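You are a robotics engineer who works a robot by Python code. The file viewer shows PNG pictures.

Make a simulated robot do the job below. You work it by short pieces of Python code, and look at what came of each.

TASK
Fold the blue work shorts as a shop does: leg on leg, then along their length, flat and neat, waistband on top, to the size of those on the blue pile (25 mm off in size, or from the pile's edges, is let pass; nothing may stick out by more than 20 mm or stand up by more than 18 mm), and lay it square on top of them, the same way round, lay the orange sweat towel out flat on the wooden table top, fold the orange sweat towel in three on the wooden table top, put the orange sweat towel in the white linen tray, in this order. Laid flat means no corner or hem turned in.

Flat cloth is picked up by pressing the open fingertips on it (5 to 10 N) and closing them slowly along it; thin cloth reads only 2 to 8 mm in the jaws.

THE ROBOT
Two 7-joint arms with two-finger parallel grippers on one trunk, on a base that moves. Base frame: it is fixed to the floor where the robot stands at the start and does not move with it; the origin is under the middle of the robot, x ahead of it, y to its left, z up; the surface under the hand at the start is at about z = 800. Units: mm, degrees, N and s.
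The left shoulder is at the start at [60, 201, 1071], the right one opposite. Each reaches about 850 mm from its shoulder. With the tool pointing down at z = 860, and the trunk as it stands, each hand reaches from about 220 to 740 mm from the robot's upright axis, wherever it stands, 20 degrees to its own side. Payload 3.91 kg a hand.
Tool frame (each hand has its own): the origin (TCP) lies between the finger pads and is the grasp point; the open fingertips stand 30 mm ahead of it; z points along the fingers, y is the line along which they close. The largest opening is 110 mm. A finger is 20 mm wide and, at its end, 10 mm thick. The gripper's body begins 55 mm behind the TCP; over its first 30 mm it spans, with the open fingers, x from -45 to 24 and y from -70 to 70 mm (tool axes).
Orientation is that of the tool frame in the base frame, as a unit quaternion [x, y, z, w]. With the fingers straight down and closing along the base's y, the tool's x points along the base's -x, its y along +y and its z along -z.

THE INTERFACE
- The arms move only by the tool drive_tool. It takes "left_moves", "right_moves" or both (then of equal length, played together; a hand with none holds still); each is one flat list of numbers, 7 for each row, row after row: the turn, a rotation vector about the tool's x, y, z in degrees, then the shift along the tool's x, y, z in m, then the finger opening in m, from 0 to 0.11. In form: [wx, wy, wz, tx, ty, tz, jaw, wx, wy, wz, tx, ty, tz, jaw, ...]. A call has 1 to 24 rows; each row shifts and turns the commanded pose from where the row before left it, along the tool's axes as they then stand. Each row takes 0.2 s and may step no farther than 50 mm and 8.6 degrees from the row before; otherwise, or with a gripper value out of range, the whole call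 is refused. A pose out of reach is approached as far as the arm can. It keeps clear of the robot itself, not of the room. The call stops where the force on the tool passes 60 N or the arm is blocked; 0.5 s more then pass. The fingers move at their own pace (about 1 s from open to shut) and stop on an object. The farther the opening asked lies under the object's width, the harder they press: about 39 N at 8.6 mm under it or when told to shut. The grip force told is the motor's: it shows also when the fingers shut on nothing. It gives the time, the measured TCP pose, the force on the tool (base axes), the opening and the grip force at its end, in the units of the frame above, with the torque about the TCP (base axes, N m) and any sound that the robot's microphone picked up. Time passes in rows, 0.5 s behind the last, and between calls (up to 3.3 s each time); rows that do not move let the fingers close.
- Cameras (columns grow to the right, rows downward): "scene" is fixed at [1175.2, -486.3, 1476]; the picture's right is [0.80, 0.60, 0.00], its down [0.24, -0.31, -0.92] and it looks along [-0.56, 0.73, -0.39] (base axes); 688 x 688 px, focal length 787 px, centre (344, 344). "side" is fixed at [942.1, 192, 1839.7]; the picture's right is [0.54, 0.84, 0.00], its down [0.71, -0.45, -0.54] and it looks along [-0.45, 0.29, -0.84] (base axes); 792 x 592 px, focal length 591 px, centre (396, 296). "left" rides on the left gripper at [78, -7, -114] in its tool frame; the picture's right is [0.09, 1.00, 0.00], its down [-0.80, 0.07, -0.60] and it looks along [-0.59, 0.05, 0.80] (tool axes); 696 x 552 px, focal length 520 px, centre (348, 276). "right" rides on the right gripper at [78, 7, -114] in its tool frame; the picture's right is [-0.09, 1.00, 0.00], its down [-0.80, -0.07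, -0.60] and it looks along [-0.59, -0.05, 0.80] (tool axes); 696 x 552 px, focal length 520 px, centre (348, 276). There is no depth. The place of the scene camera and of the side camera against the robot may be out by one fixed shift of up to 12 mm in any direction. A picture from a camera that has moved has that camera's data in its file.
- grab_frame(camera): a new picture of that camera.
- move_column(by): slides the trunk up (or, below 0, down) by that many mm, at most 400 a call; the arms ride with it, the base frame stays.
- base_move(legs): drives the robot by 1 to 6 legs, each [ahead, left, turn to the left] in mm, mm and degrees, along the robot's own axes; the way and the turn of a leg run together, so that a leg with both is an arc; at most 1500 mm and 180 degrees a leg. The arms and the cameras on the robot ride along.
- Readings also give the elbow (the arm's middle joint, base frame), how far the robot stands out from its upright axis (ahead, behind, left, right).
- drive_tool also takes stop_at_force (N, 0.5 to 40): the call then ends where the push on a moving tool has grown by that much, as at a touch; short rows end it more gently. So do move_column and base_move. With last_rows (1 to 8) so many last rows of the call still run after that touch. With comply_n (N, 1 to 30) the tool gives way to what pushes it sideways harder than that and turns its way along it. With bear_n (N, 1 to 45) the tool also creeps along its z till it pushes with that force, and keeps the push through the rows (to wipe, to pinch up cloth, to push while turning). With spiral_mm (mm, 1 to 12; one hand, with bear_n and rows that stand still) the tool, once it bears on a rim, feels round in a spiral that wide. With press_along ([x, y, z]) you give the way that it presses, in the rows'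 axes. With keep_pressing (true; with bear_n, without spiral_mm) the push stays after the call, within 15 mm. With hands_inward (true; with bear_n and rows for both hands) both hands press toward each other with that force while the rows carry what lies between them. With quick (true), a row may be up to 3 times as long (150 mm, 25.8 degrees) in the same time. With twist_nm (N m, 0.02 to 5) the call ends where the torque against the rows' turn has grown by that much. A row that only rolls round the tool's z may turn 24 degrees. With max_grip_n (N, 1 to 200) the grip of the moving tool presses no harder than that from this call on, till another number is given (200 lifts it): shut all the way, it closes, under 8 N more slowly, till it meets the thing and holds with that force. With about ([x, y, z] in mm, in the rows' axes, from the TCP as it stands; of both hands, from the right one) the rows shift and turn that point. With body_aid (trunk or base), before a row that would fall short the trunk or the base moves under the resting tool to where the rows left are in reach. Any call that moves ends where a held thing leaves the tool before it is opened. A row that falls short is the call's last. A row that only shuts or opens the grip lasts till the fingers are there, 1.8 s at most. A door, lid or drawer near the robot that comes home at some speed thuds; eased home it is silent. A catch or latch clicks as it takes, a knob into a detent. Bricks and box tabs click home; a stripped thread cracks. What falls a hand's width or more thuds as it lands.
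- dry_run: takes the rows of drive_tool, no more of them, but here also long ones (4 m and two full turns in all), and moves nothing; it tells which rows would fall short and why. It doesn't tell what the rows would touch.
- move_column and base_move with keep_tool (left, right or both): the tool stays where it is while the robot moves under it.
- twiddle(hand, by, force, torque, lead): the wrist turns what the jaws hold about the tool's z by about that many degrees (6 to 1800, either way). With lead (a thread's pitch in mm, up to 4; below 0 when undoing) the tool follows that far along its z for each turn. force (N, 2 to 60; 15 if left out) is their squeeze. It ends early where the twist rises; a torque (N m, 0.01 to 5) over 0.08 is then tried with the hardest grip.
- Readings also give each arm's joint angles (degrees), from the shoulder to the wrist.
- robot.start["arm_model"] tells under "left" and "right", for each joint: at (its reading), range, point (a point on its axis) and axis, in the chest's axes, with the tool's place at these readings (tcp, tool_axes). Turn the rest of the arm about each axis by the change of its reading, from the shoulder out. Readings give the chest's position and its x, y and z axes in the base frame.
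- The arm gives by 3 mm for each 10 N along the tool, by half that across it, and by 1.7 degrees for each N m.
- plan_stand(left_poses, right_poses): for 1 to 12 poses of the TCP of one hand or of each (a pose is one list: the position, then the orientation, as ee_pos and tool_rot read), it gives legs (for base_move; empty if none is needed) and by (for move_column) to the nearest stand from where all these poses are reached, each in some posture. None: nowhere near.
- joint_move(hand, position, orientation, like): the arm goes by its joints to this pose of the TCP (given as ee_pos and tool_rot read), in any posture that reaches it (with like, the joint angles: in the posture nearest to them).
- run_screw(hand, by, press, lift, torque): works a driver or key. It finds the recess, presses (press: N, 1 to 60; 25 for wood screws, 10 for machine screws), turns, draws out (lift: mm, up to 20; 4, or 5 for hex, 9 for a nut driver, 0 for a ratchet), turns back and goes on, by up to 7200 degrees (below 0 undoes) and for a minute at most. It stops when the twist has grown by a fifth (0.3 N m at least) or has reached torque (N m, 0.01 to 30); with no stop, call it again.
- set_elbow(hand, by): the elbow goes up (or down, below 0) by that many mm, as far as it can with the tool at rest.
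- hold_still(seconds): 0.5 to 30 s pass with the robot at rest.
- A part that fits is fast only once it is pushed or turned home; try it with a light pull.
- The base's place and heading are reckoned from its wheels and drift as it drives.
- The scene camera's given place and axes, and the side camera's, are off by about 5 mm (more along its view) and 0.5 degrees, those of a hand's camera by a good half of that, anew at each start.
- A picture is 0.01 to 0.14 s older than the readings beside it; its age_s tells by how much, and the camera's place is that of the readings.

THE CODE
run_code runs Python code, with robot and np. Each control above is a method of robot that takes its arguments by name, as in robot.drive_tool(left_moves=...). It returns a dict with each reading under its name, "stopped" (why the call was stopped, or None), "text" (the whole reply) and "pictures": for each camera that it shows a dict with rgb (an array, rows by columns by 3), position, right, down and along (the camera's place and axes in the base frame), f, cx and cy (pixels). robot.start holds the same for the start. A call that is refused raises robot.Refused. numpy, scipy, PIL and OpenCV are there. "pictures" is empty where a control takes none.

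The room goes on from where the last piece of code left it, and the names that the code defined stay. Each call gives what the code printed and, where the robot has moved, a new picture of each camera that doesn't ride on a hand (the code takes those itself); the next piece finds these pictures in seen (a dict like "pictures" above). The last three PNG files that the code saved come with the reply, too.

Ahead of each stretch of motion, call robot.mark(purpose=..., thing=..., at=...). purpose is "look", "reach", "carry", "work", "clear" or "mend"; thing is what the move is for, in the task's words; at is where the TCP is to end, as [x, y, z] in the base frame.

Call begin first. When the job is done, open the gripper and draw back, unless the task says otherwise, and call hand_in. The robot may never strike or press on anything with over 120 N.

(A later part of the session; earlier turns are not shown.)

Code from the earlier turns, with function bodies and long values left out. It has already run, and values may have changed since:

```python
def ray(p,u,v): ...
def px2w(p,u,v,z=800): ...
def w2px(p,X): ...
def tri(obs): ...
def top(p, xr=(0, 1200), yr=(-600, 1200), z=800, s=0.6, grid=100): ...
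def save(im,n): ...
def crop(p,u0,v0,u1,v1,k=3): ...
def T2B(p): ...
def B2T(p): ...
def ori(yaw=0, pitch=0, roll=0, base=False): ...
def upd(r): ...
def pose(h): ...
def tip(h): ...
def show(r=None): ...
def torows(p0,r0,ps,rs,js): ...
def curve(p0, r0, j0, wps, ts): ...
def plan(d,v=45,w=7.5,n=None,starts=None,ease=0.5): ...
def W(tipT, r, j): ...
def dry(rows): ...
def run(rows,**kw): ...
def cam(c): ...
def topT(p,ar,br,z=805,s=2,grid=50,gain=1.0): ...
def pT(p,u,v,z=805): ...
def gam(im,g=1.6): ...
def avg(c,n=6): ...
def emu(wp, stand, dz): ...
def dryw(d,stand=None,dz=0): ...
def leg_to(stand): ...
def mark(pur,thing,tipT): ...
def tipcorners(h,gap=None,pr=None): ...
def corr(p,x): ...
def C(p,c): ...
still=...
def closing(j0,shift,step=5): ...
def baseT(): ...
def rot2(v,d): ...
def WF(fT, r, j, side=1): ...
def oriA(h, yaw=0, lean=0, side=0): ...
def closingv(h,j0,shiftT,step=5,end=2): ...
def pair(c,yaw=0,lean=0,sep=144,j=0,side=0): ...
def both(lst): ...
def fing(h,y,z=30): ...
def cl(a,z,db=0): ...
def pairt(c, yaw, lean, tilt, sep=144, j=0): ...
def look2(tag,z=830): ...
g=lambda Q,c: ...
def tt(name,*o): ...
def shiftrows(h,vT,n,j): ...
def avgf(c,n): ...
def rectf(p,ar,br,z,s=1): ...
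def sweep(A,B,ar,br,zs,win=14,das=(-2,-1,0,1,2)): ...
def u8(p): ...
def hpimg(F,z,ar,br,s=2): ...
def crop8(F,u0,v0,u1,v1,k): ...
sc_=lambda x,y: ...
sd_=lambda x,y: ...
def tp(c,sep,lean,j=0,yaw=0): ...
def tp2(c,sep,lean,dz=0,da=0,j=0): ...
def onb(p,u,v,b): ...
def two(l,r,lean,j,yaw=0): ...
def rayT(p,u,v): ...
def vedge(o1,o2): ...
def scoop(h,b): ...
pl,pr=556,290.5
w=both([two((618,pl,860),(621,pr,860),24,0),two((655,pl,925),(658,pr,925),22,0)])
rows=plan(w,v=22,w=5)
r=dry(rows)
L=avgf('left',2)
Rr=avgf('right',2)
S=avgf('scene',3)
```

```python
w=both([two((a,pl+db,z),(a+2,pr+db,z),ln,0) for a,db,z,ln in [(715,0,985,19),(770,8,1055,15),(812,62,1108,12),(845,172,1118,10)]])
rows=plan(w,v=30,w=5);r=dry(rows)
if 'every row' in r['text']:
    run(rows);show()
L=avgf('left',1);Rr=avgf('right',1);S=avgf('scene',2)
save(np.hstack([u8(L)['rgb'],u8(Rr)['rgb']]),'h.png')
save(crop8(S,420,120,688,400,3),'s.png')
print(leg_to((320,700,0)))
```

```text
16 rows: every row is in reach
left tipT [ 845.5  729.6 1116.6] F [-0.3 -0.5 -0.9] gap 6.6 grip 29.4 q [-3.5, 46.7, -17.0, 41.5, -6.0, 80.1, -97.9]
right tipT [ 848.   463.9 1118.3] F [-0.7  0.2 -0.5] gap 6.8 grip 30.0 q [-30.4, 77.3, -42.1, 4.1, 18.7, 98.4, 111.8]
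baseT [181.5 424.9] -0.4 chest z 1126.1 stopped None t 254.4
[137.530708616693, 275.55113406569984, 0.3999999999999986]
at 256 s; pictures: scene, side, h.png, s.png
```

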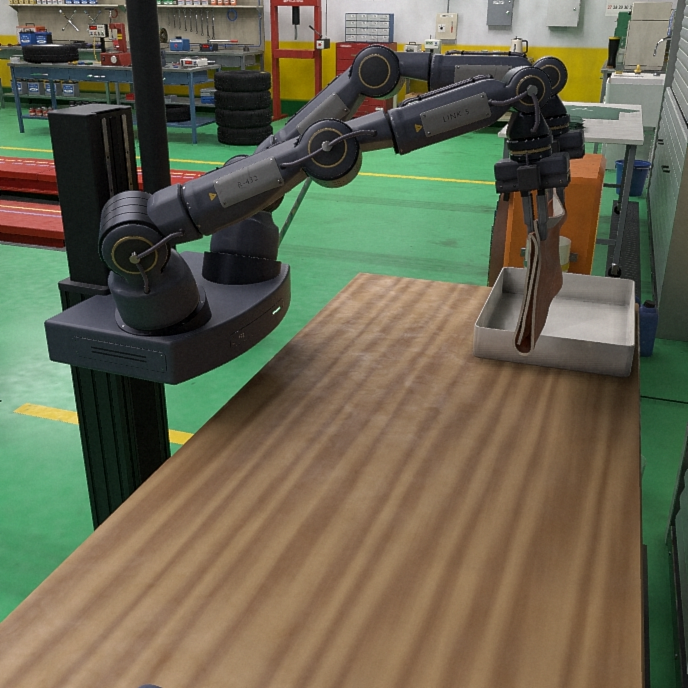

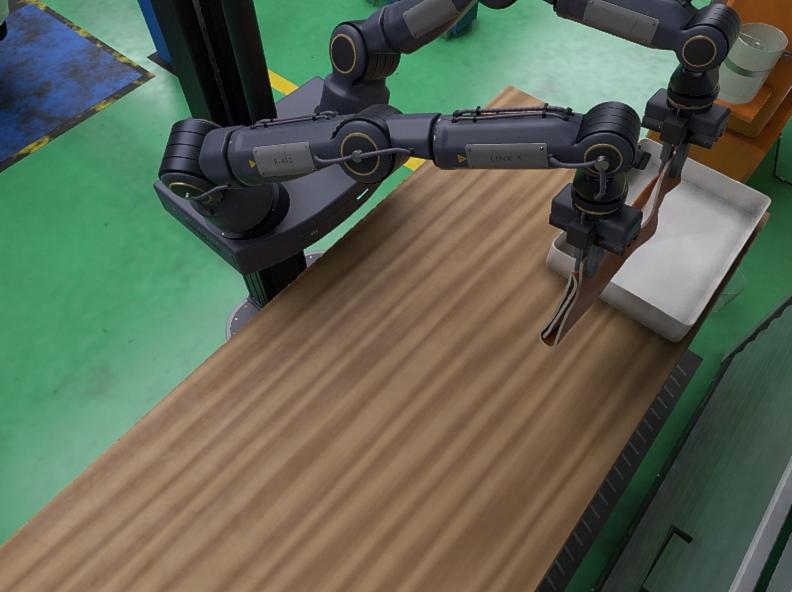

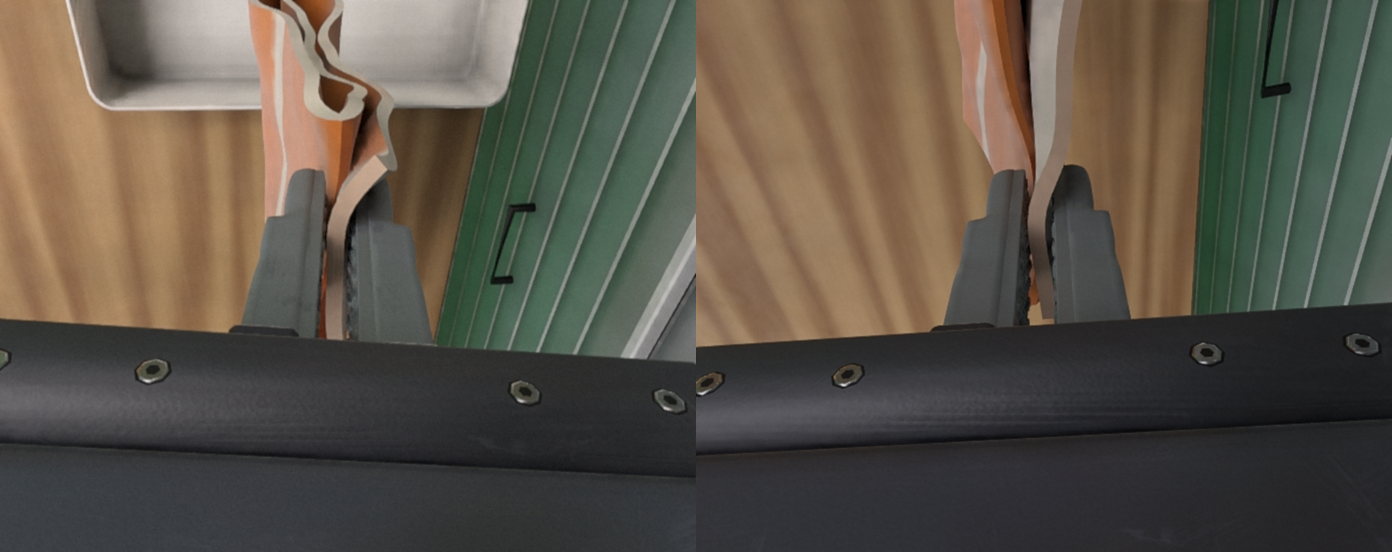

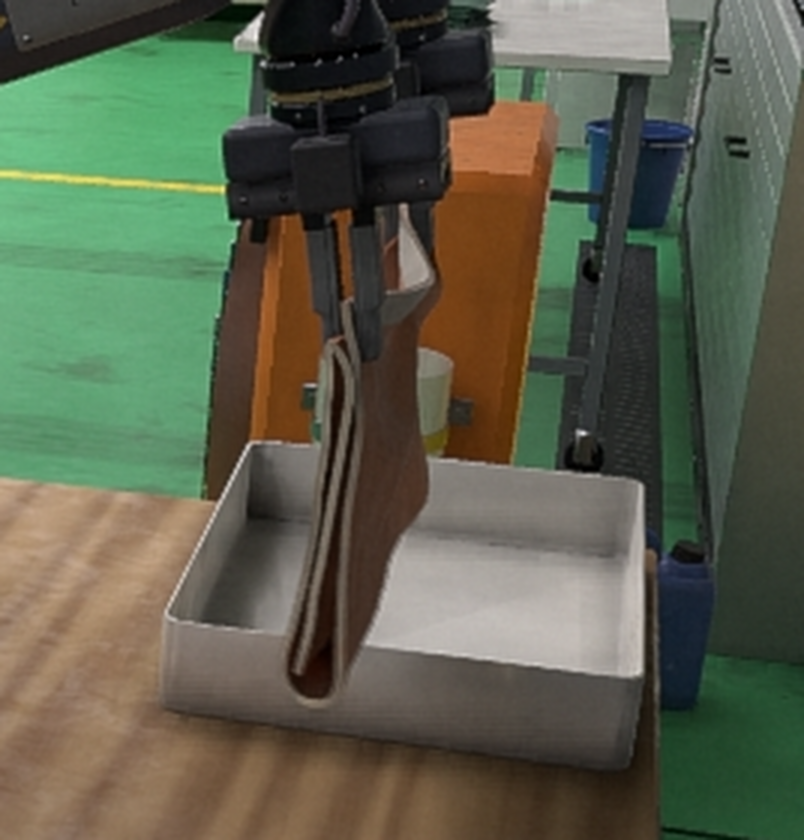

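```python
D=avgf('side',3)
tt('bottom right',(S,523.5,353),(D,548,346))
print('tray right rim',pT(L,112,108,870),pT(L,490,106,870),'near rim',pT(L,88,80,870),pT(L,74,2,870),'far rim',pT(L,513,80,870),pT(L,528,2,870))
X,e=tri([(S,523.5,353),(D,548,346)])
if B2T(X)[2]>890:
    upd(robot.base_move(legs=[[140,278,0.4]]));show()
L=avgf('left',2);Rr=avgf('right',2);S=avgf('scene',3);D=avgf('side',3)
save(np.hstack([u8(L)['rgb'],u8(Rr)['rgb']]),'h.png')
save(crop8(S,420,120,688,400,3),'s.png')
```

```text
bottom right [852.6 426.1 927.8] [[1.5, 0.3], [-1.2, -0.8]]
tray right rim [729.1 667.1 870. ] [1012.   677.3  870. ] near rim [717.1 685.9 870. ] [718.1 733.3 870. ] far rim [1025.6  698.   870. ] [1020.7  752.2  870. ]
left tipT [ 984.5 1002.9 1116.4] F [-0.4 -0.5 -1. ] gap 6.6 grip 29.4 q [-3.5, 46.7, -17.0, 41.5, -6.0, 80.1, -97.9]
right tipT [ 990.   737.6 1117.4] F [-0.5  0.5 -1. ] gap 6.8 grip 29.8 q [-29.4, 78.4, -42.0, 1.2, 18.8, 99.9, 112.3]
baseT [328.  687.1] -0.1 chest z 1126.0 stopped None t 258.4
at 261 s; pictures: scene, side, h.png, s.png
```

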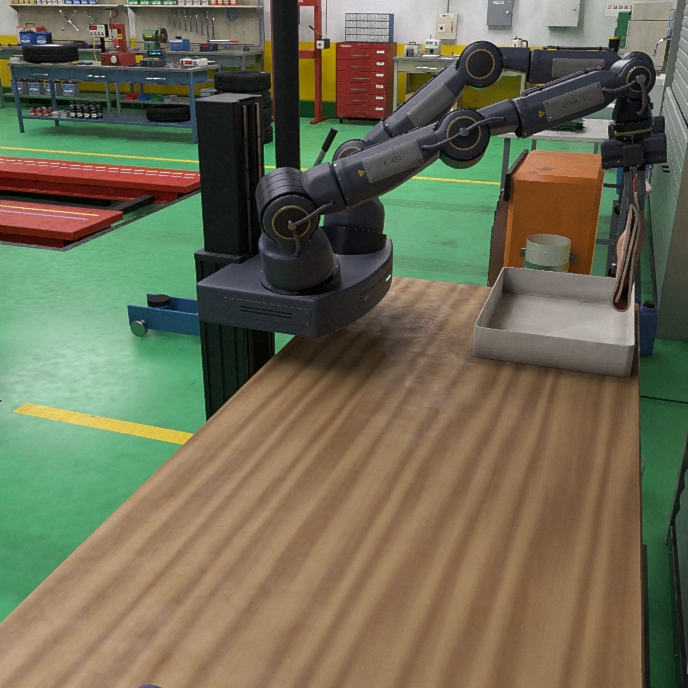

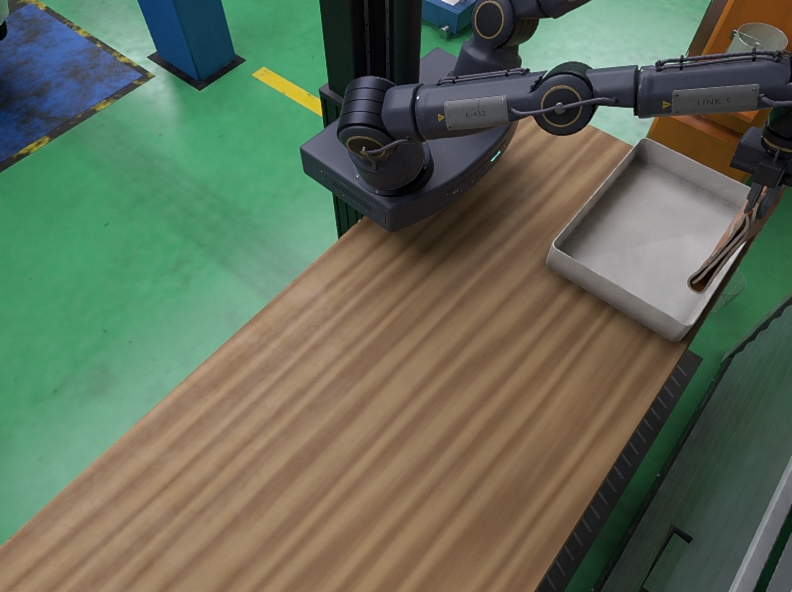

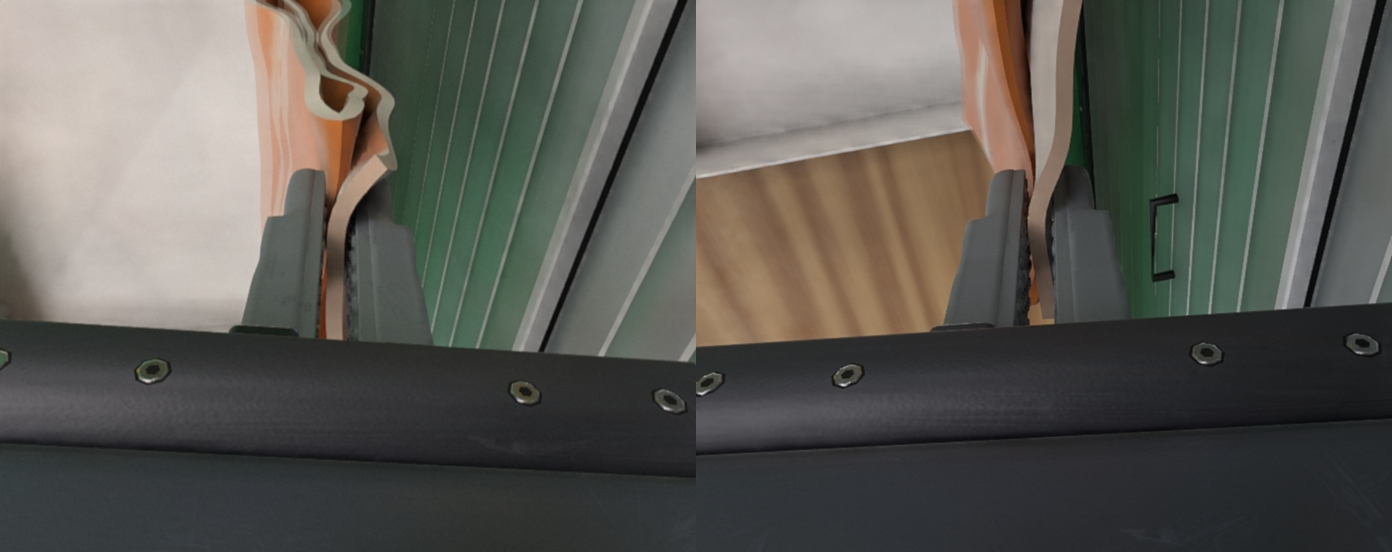

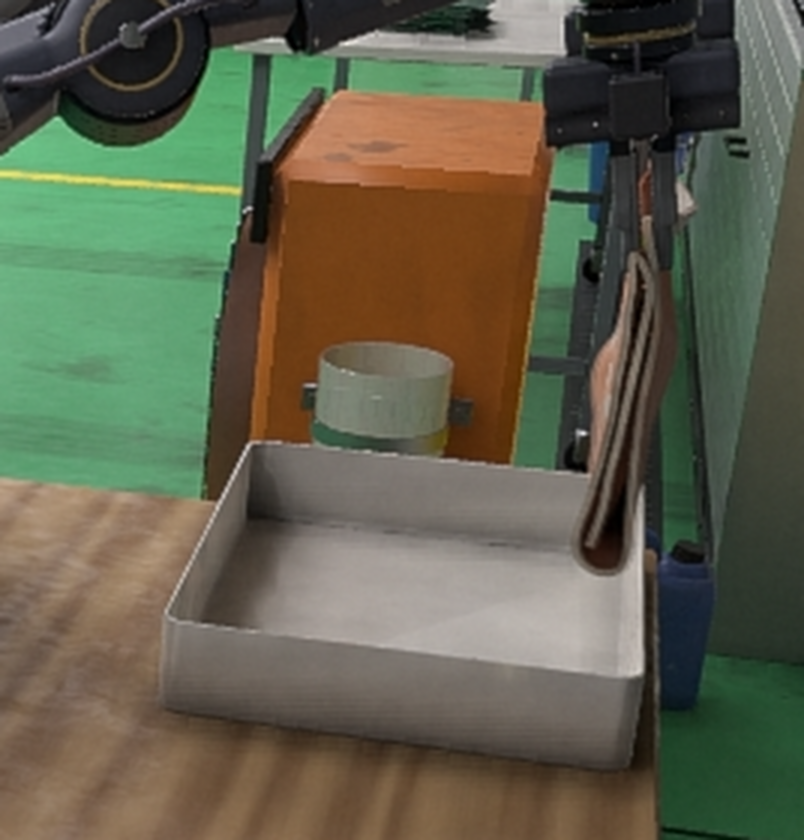

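```python
S=avgf('scene',6);D=avgf('side',6);L=avgf('left',2);Rr=avgf('right',2)
save(np.hstack([crop8(S,590,170,680,330,5),crop8(D,660,150,790,310,5)]),'s.png')
save(topT(u8(D),(650,1100),(600,1130),z=870,s=1.7),'d.png')
print('R cam: right rim',pT(Rr,2,176,870),pT(Rr,270,128,870),' floor/wall',pT(Rr,2,147,803),pT(Rr,250,103,803))
```

```text
R cam: right rim [772.8 665.2 870. ] [970.4 671.9 870. ]  floor/wall [750.2 664.4 803. ] [957.3 672.  803. ]
at 261 s; pictures: s.png, d.png
```

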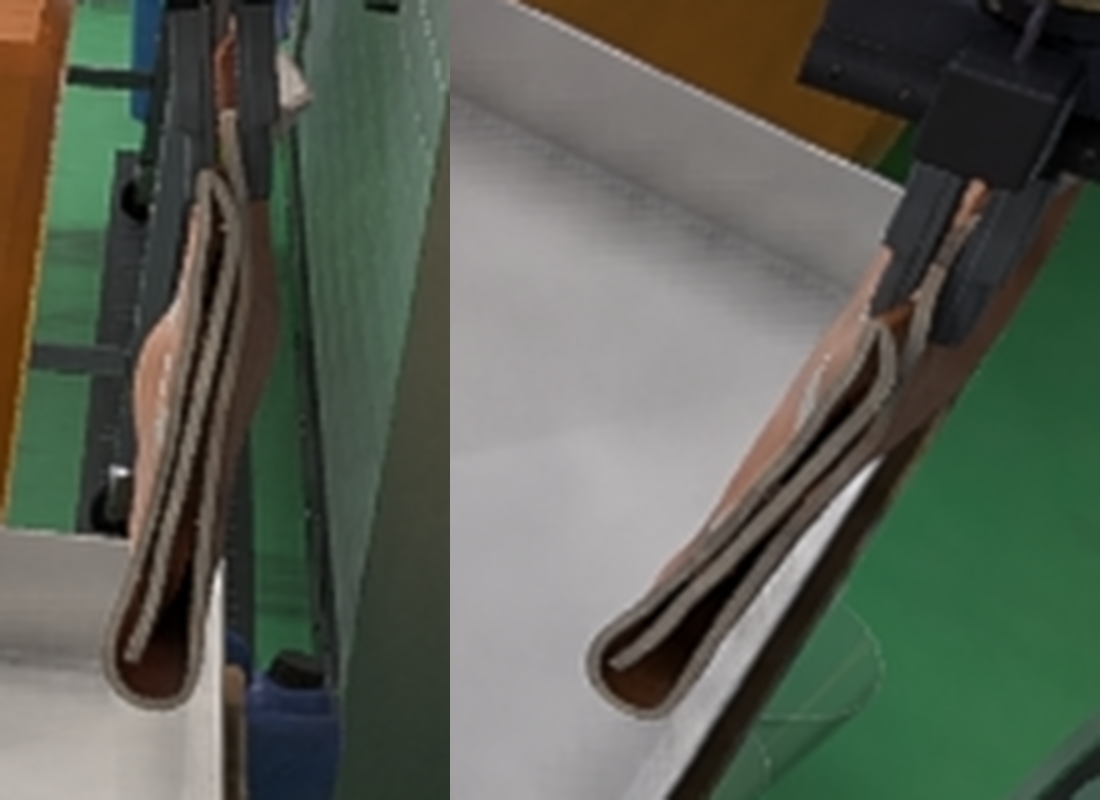

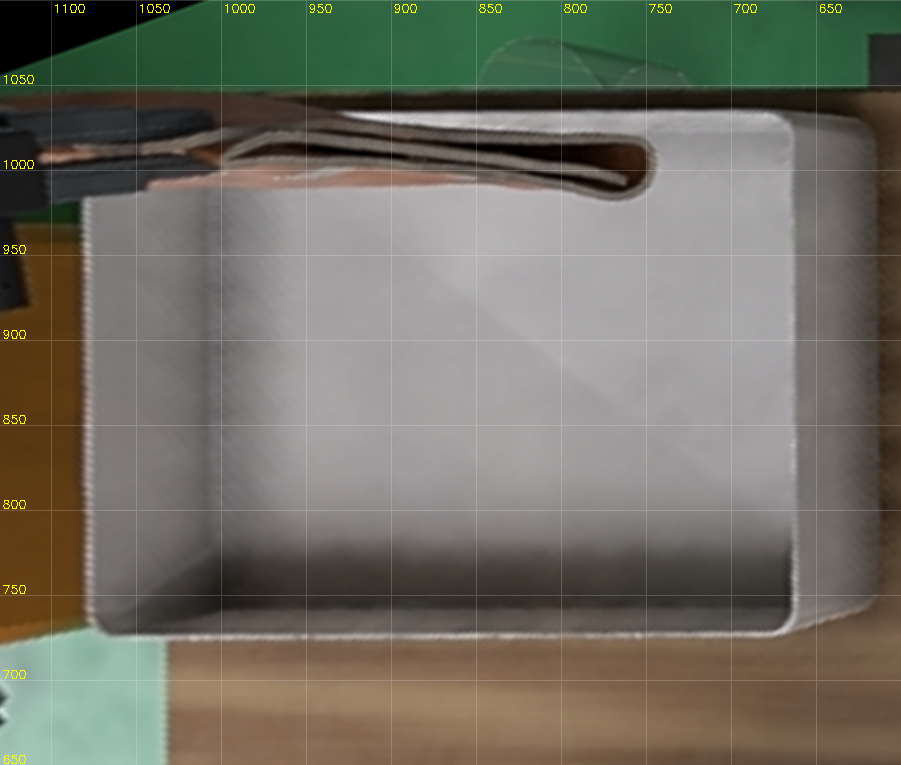

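```python
tt('bottom right',(S,619.9,311.1),(D,696.5,291.9))
tt('loop top right',(S,631.5,204.5),(D,745.5,214.5))
print(tip('left'),tip('right'))
def pk(a,z,ln,j=0,bc=872,yaw=1.6,sep=265.5):
    return tp((a,bc,z),sep,ln,j,yaw)
lay=[pk(984,1050,10),pk(968,1000,12),pk(925,955,15),pk(865,900,18),pk(815,850,20),pk(790,818,22)]
dryw(both(lay))
```

```text
bottom right [1002.6  699.9  923.8] [[2.0, 0.2], [-1.8, -1.0]]
loop top right [ 991.5  702.6 1130.6] [[0.2, 0.0], [-0.1, -0.1]]
[ 617.57500938 1262.42045028 1116.35448405] [ 706.56095509 1012.36735782 1117.39433172]
every row is in reach
at 261 s; pictures: scene, side
```

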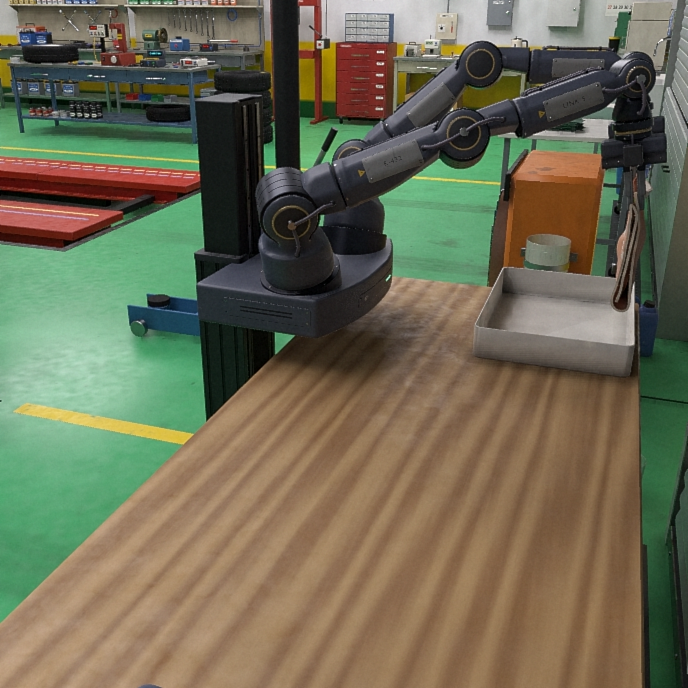

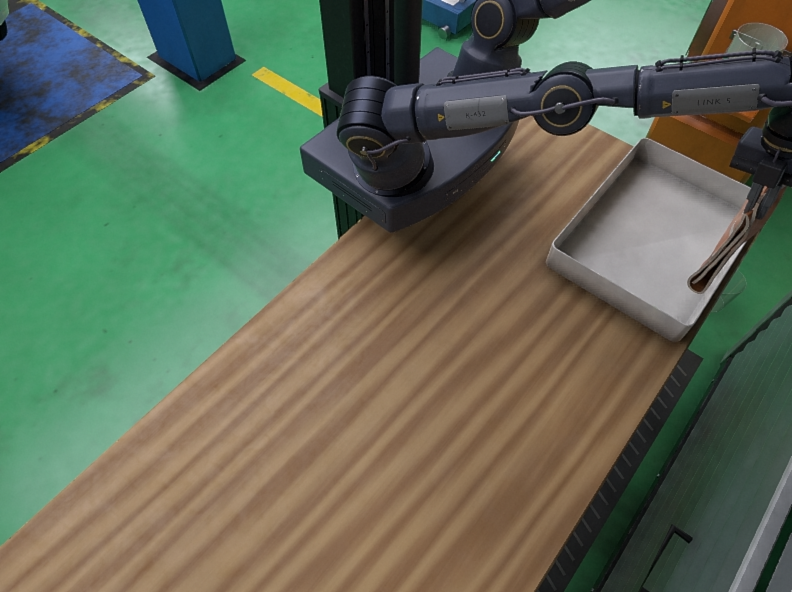

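```python
mark('carry','orange sweat towel',(797,869,819))
lay=[pk(980,1055,10,bc=875),pk(964,1000,12,bc=875),pk(920,968,14,bc=873),pk(850,920,14,bc=871),pk(814,866,12,bc=870),pk(797,819,9,bc=869)]
rows=plan(both(lay),v=22,w=4);r=dry(rows)
if 'every row' in r['text']:
    run(rows);show()
L=avgf('left',2);Rr=avgf('right',2);S=avgf('scene',4);D=avgf('side',4)
save(np.hstack([u8(L)['rgb'],u8(Rr)['rgb']]),'h.png')
save(crop8(S,450,220,660,390,4.5),'s.png')
save(topT(u8(D),(680,1100),(640,1130),z=815,s=1.9),'d.png')
```

```text
21 rows: every row is in reach
left tipT [ 792.6 1001.5  820.2] F [-0.3 -0.4  3.2] gap 6.6 grip 29.6 q [4.7, 46.3, -18.7, 106.2, -12.7, 14.5, -94.6]
right tipT [798.6 735.5 820.4] F [-0.3  0.2  4. ] gap 6.8 grip 29.3 q [-52.4, 72.9, -33.1, 91.9, 24.0, 26.1, 104.7]
baseT [328. 687.] -0.1 chest z 1126.4 stopped None t 265.6
at 266 s; pictures: scene, side, h.png, s.png, d.png
```

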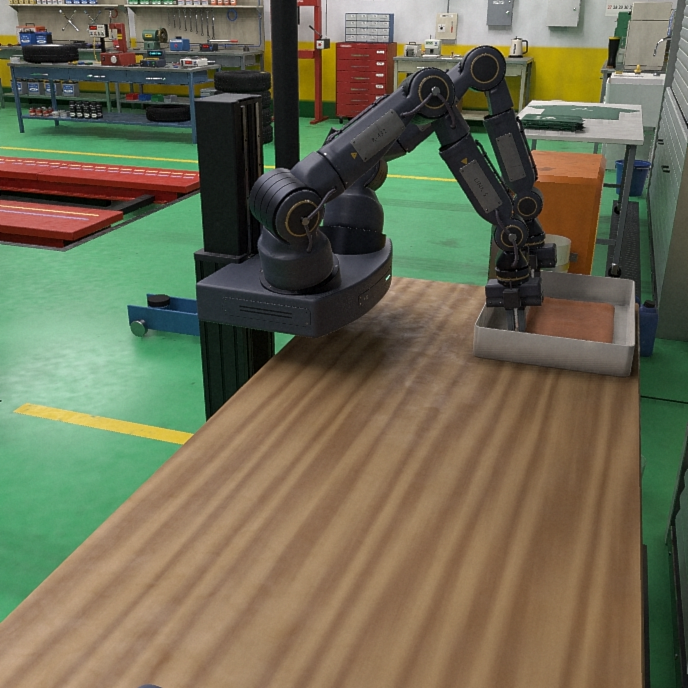

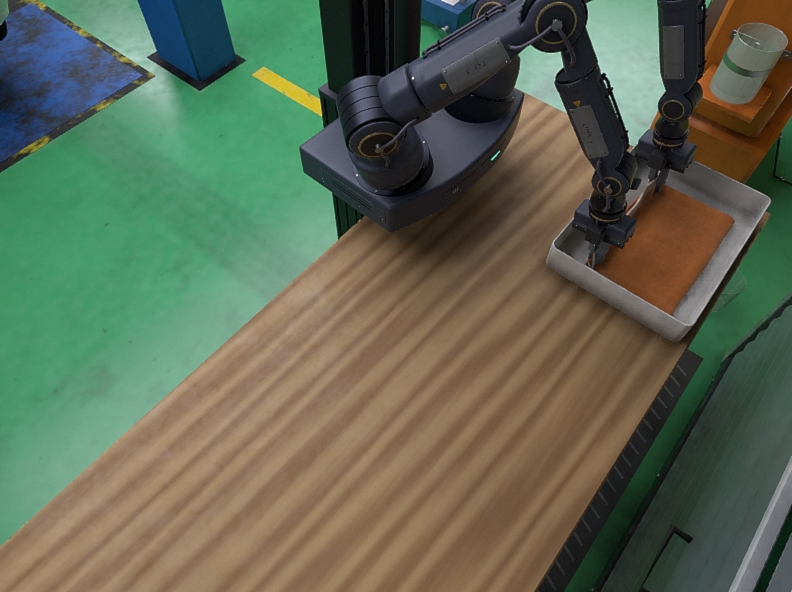

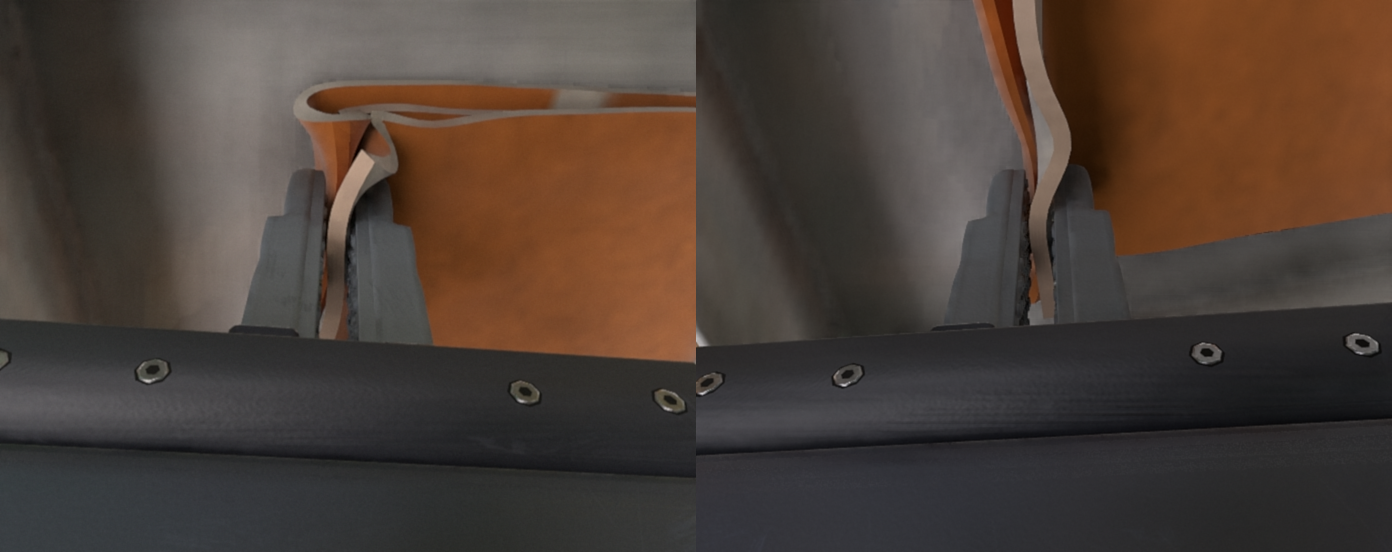

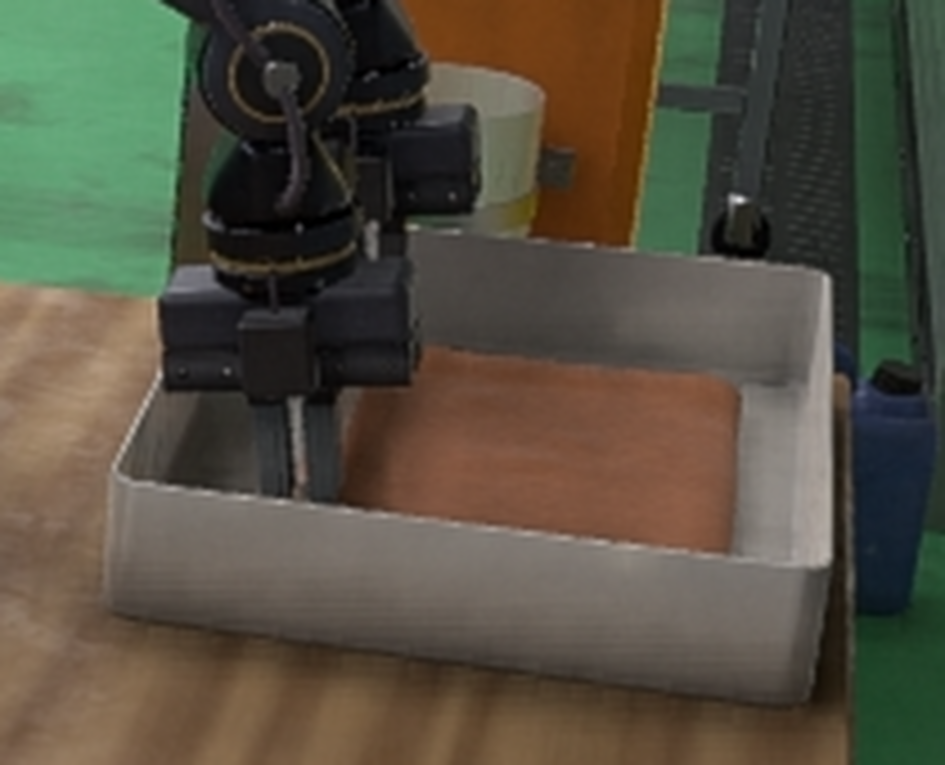

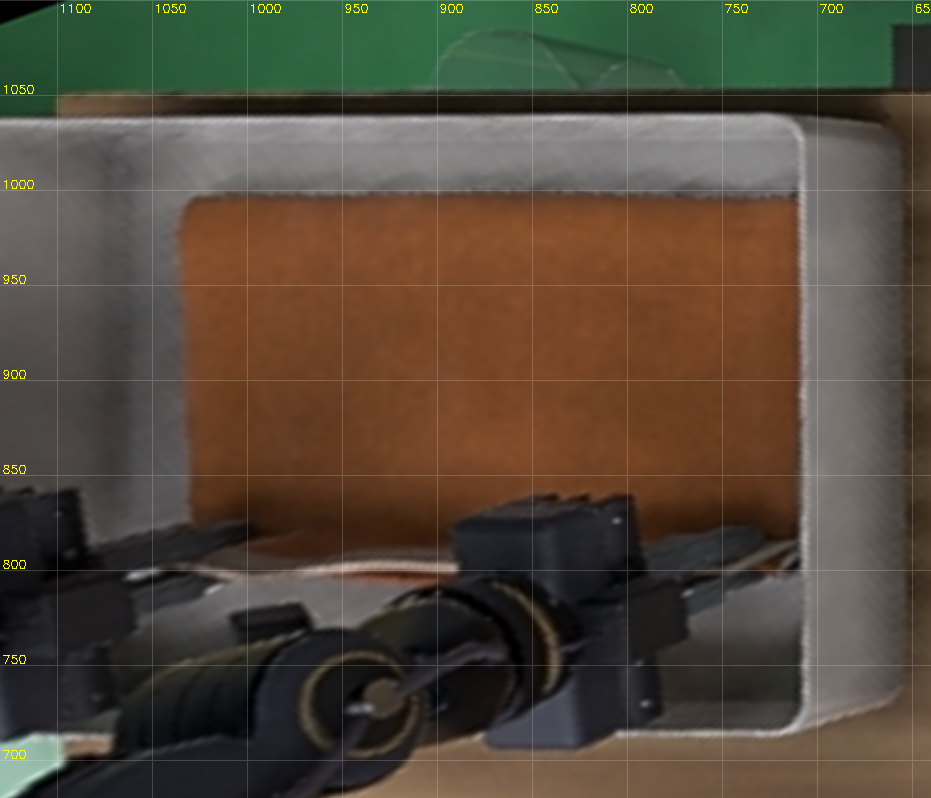

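```python
mark('clear','orange sweat towel',(775,869,900))
w=both([pk(789,823,8,j=24,bc=869),pk(780,825,6,j=44,bc=869)])
rows=plan(w,v=5,w=4,ease=0)
for h in rows: rows[h]+=still(0.044,2)
r=dry(rows)
if 'every row' in r['text']:
    run(rows);show()
L=avgf('left',2);Rr=avgf('right',2);D=avgf('side',4)
save(np.hstack([u8(L)['rgb'],u8(Rr)['rgb']]),'h.png')
save(crop8(D,540,130,780,350,4),'d.png')
```

```text
6 rows: every row is in reach
left tipT [ 776.7 1001.7  824. ] F [-0.3  0.3 -0.7] gap 44.0 grip 0.0 q [2.5, 45.7, -21.3, 107.2, -9.4, 17.3, -96.8]
right tipT [784.5 735.5 823.5] F [-0.6 -0.  -0.3] gap 44.2 grip 0.0 q [-52.1, 71.7, -32.3, 92.4, 23.7, 29.1, 104.0]
baseT [328. 687.] -0.1 chest z 1126.8 stopped None t 267.6
at 268 s; pictures: scene, side, h.png, d.png
```

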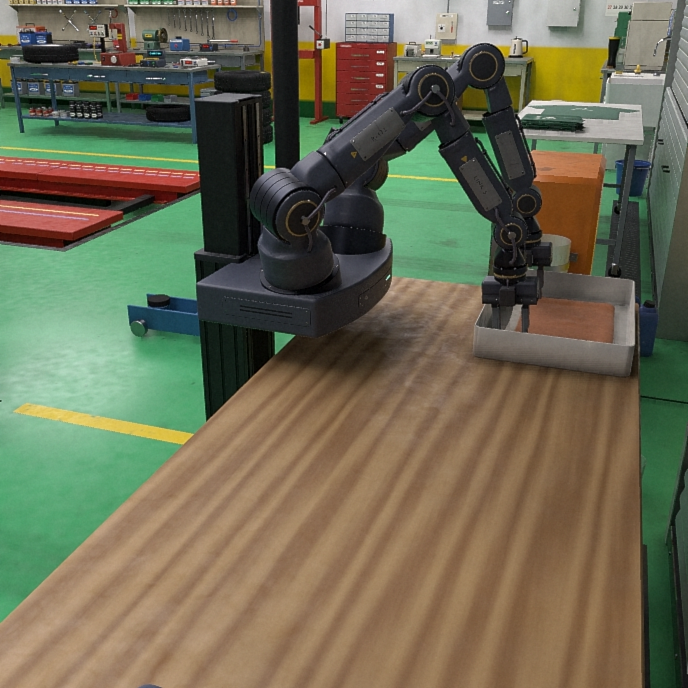

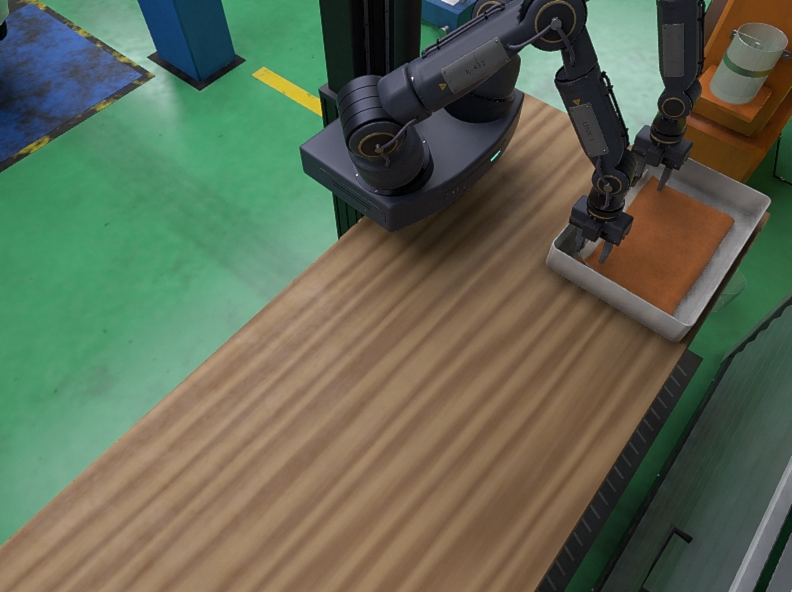

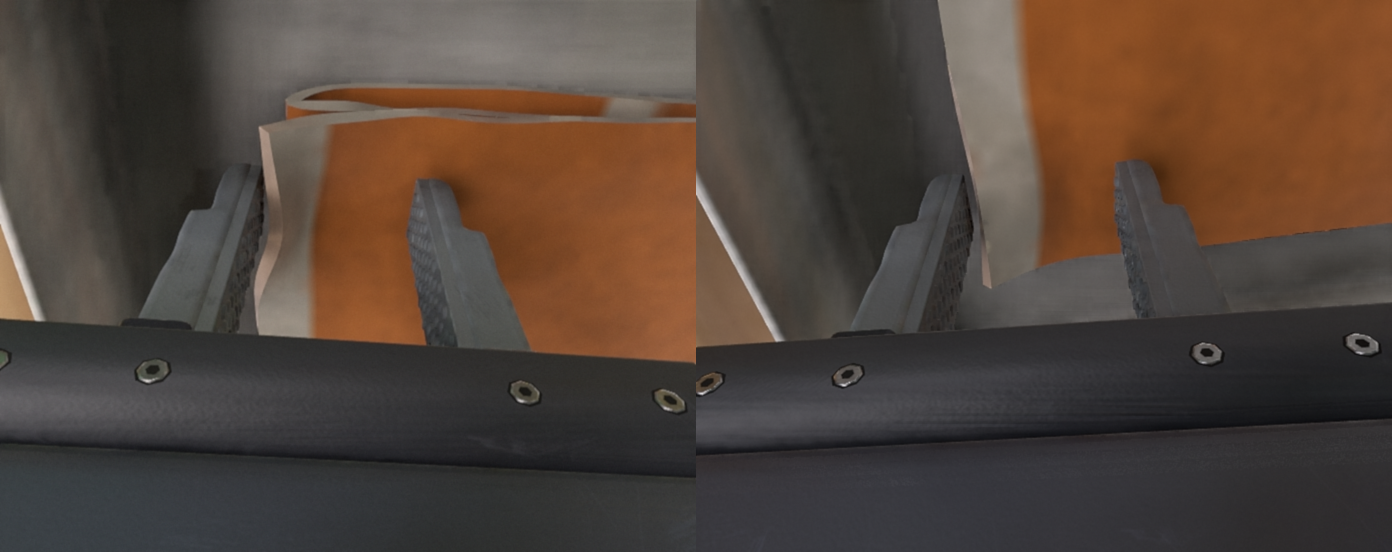

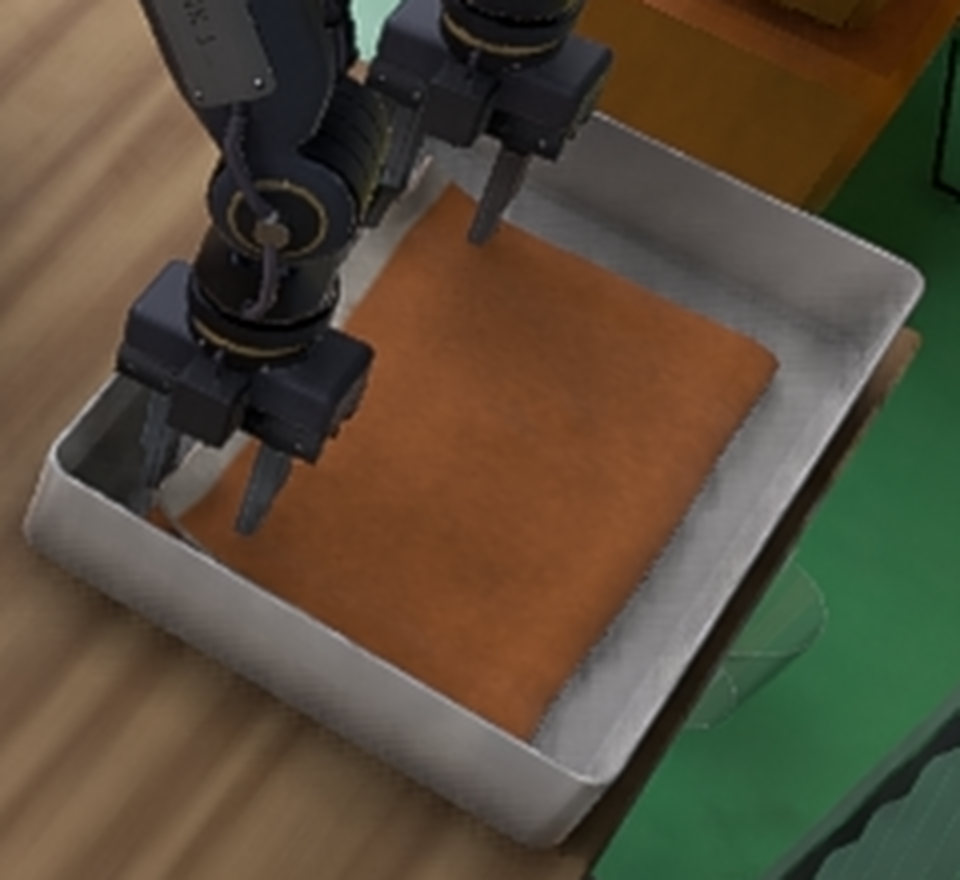

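```python
mark('clear','orange sweat towel',(690,860,1000))
w=both([pk(773,842,4,j=48,bc=869),pk(770,905,2,j=56,bc=869),pk(700,1000,0,j=70,bc=862)])
rows=plan(w,v=26,w=4);r=dry(rows)
if 'every row' in r['text']:
    run(rows);show()
L=avgf('left',3);Rr=avgf('right',3);D=avgf('side',6);S=avgf('scene',6)
save(np.hstack([u8(L)['rgb'],u8(Rr)['rgb']]),'h.png')
save(topT(u8(D),(680,1100),(640,1130),z=820,s=1.9),'d.png')
save(crop8(S,450,220,660,390,4.5),'s.png')
```

```text
9 rows: every row is in reach
left tipT [ 696.1  995.2 1000.1] F [-0.4  0.1 -0.5] gap 71.1 grip 0.1 q [-11.3, 13.0, -25.3, 116.2, -18.3, 48.9, -90.1]
right tipT [ 704.7  728.8 1000.5] F [-0.5 -0.5  0.2] gap 70.2 grip 0.0 q [-69.1, 47.4, -41.9, 101.1, 16.5, 53.9, 111.9]
baseT [328. 687.] -0.1 chest z 1126.8 stopped None t 270.1
at 270 s; pictures: scene, side, h.png, d.png, s.png
```

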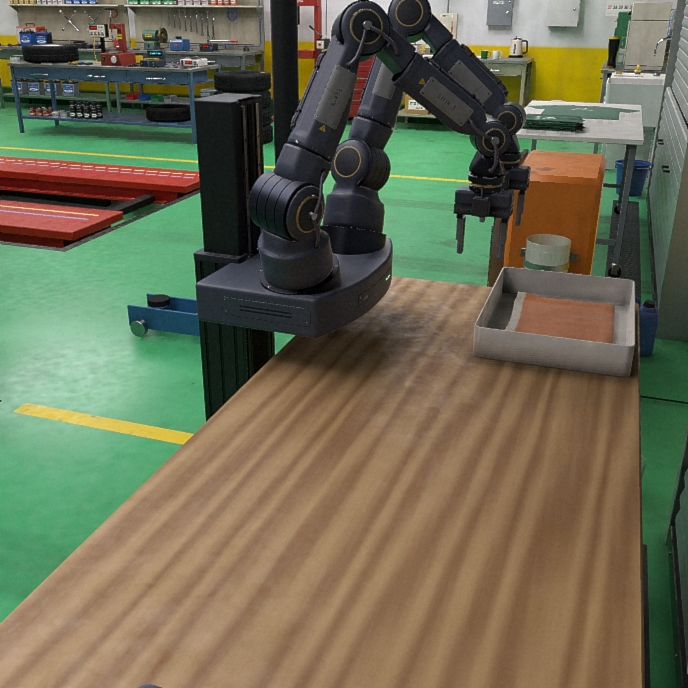

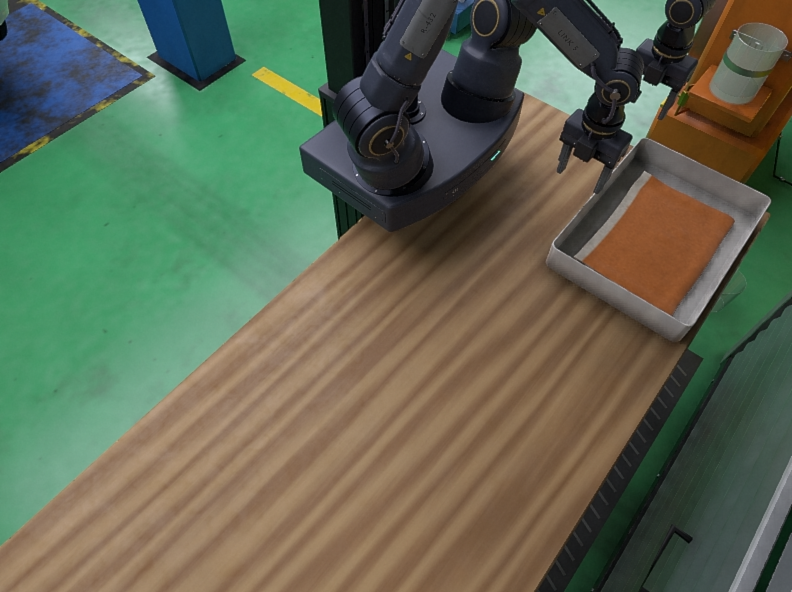

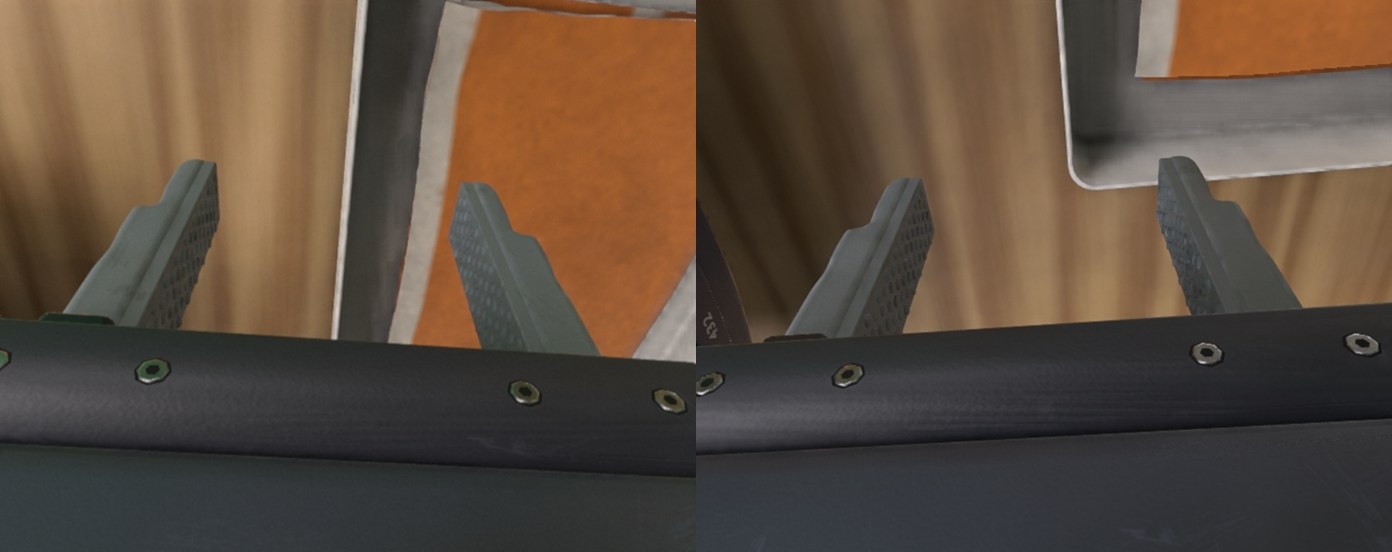

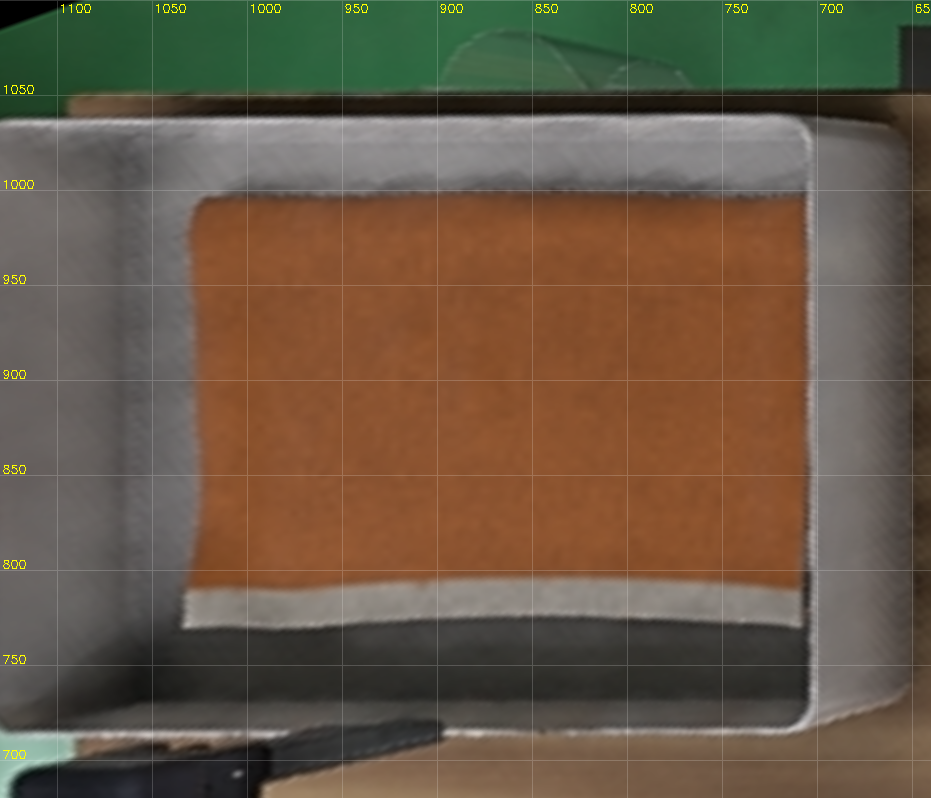

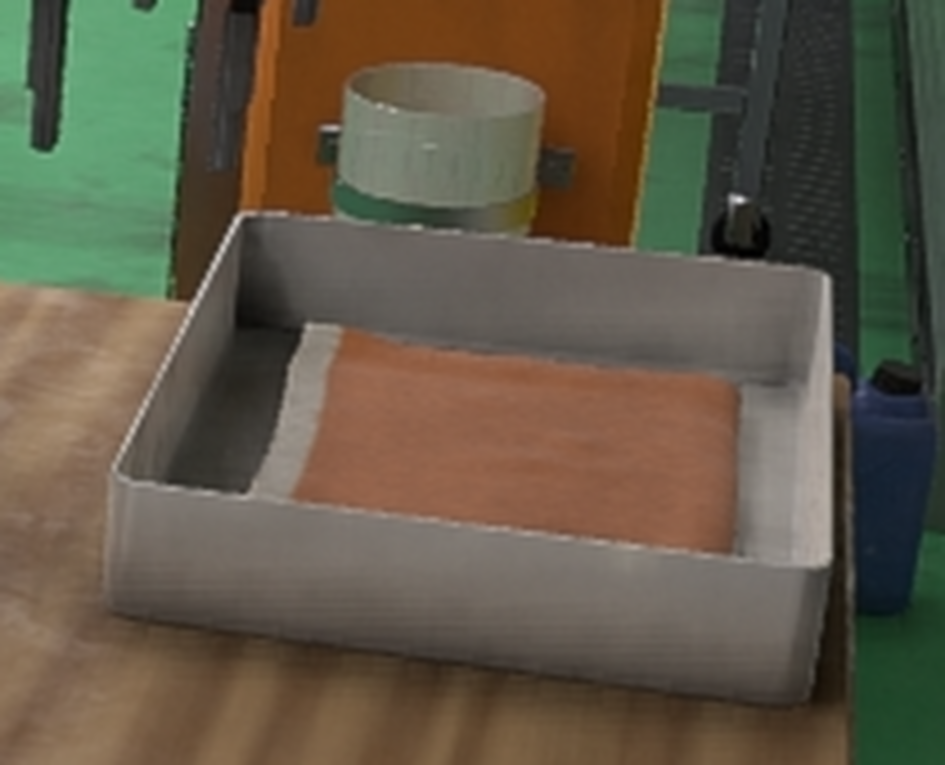

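Request:
hand_in()

```text
Handed in.
```

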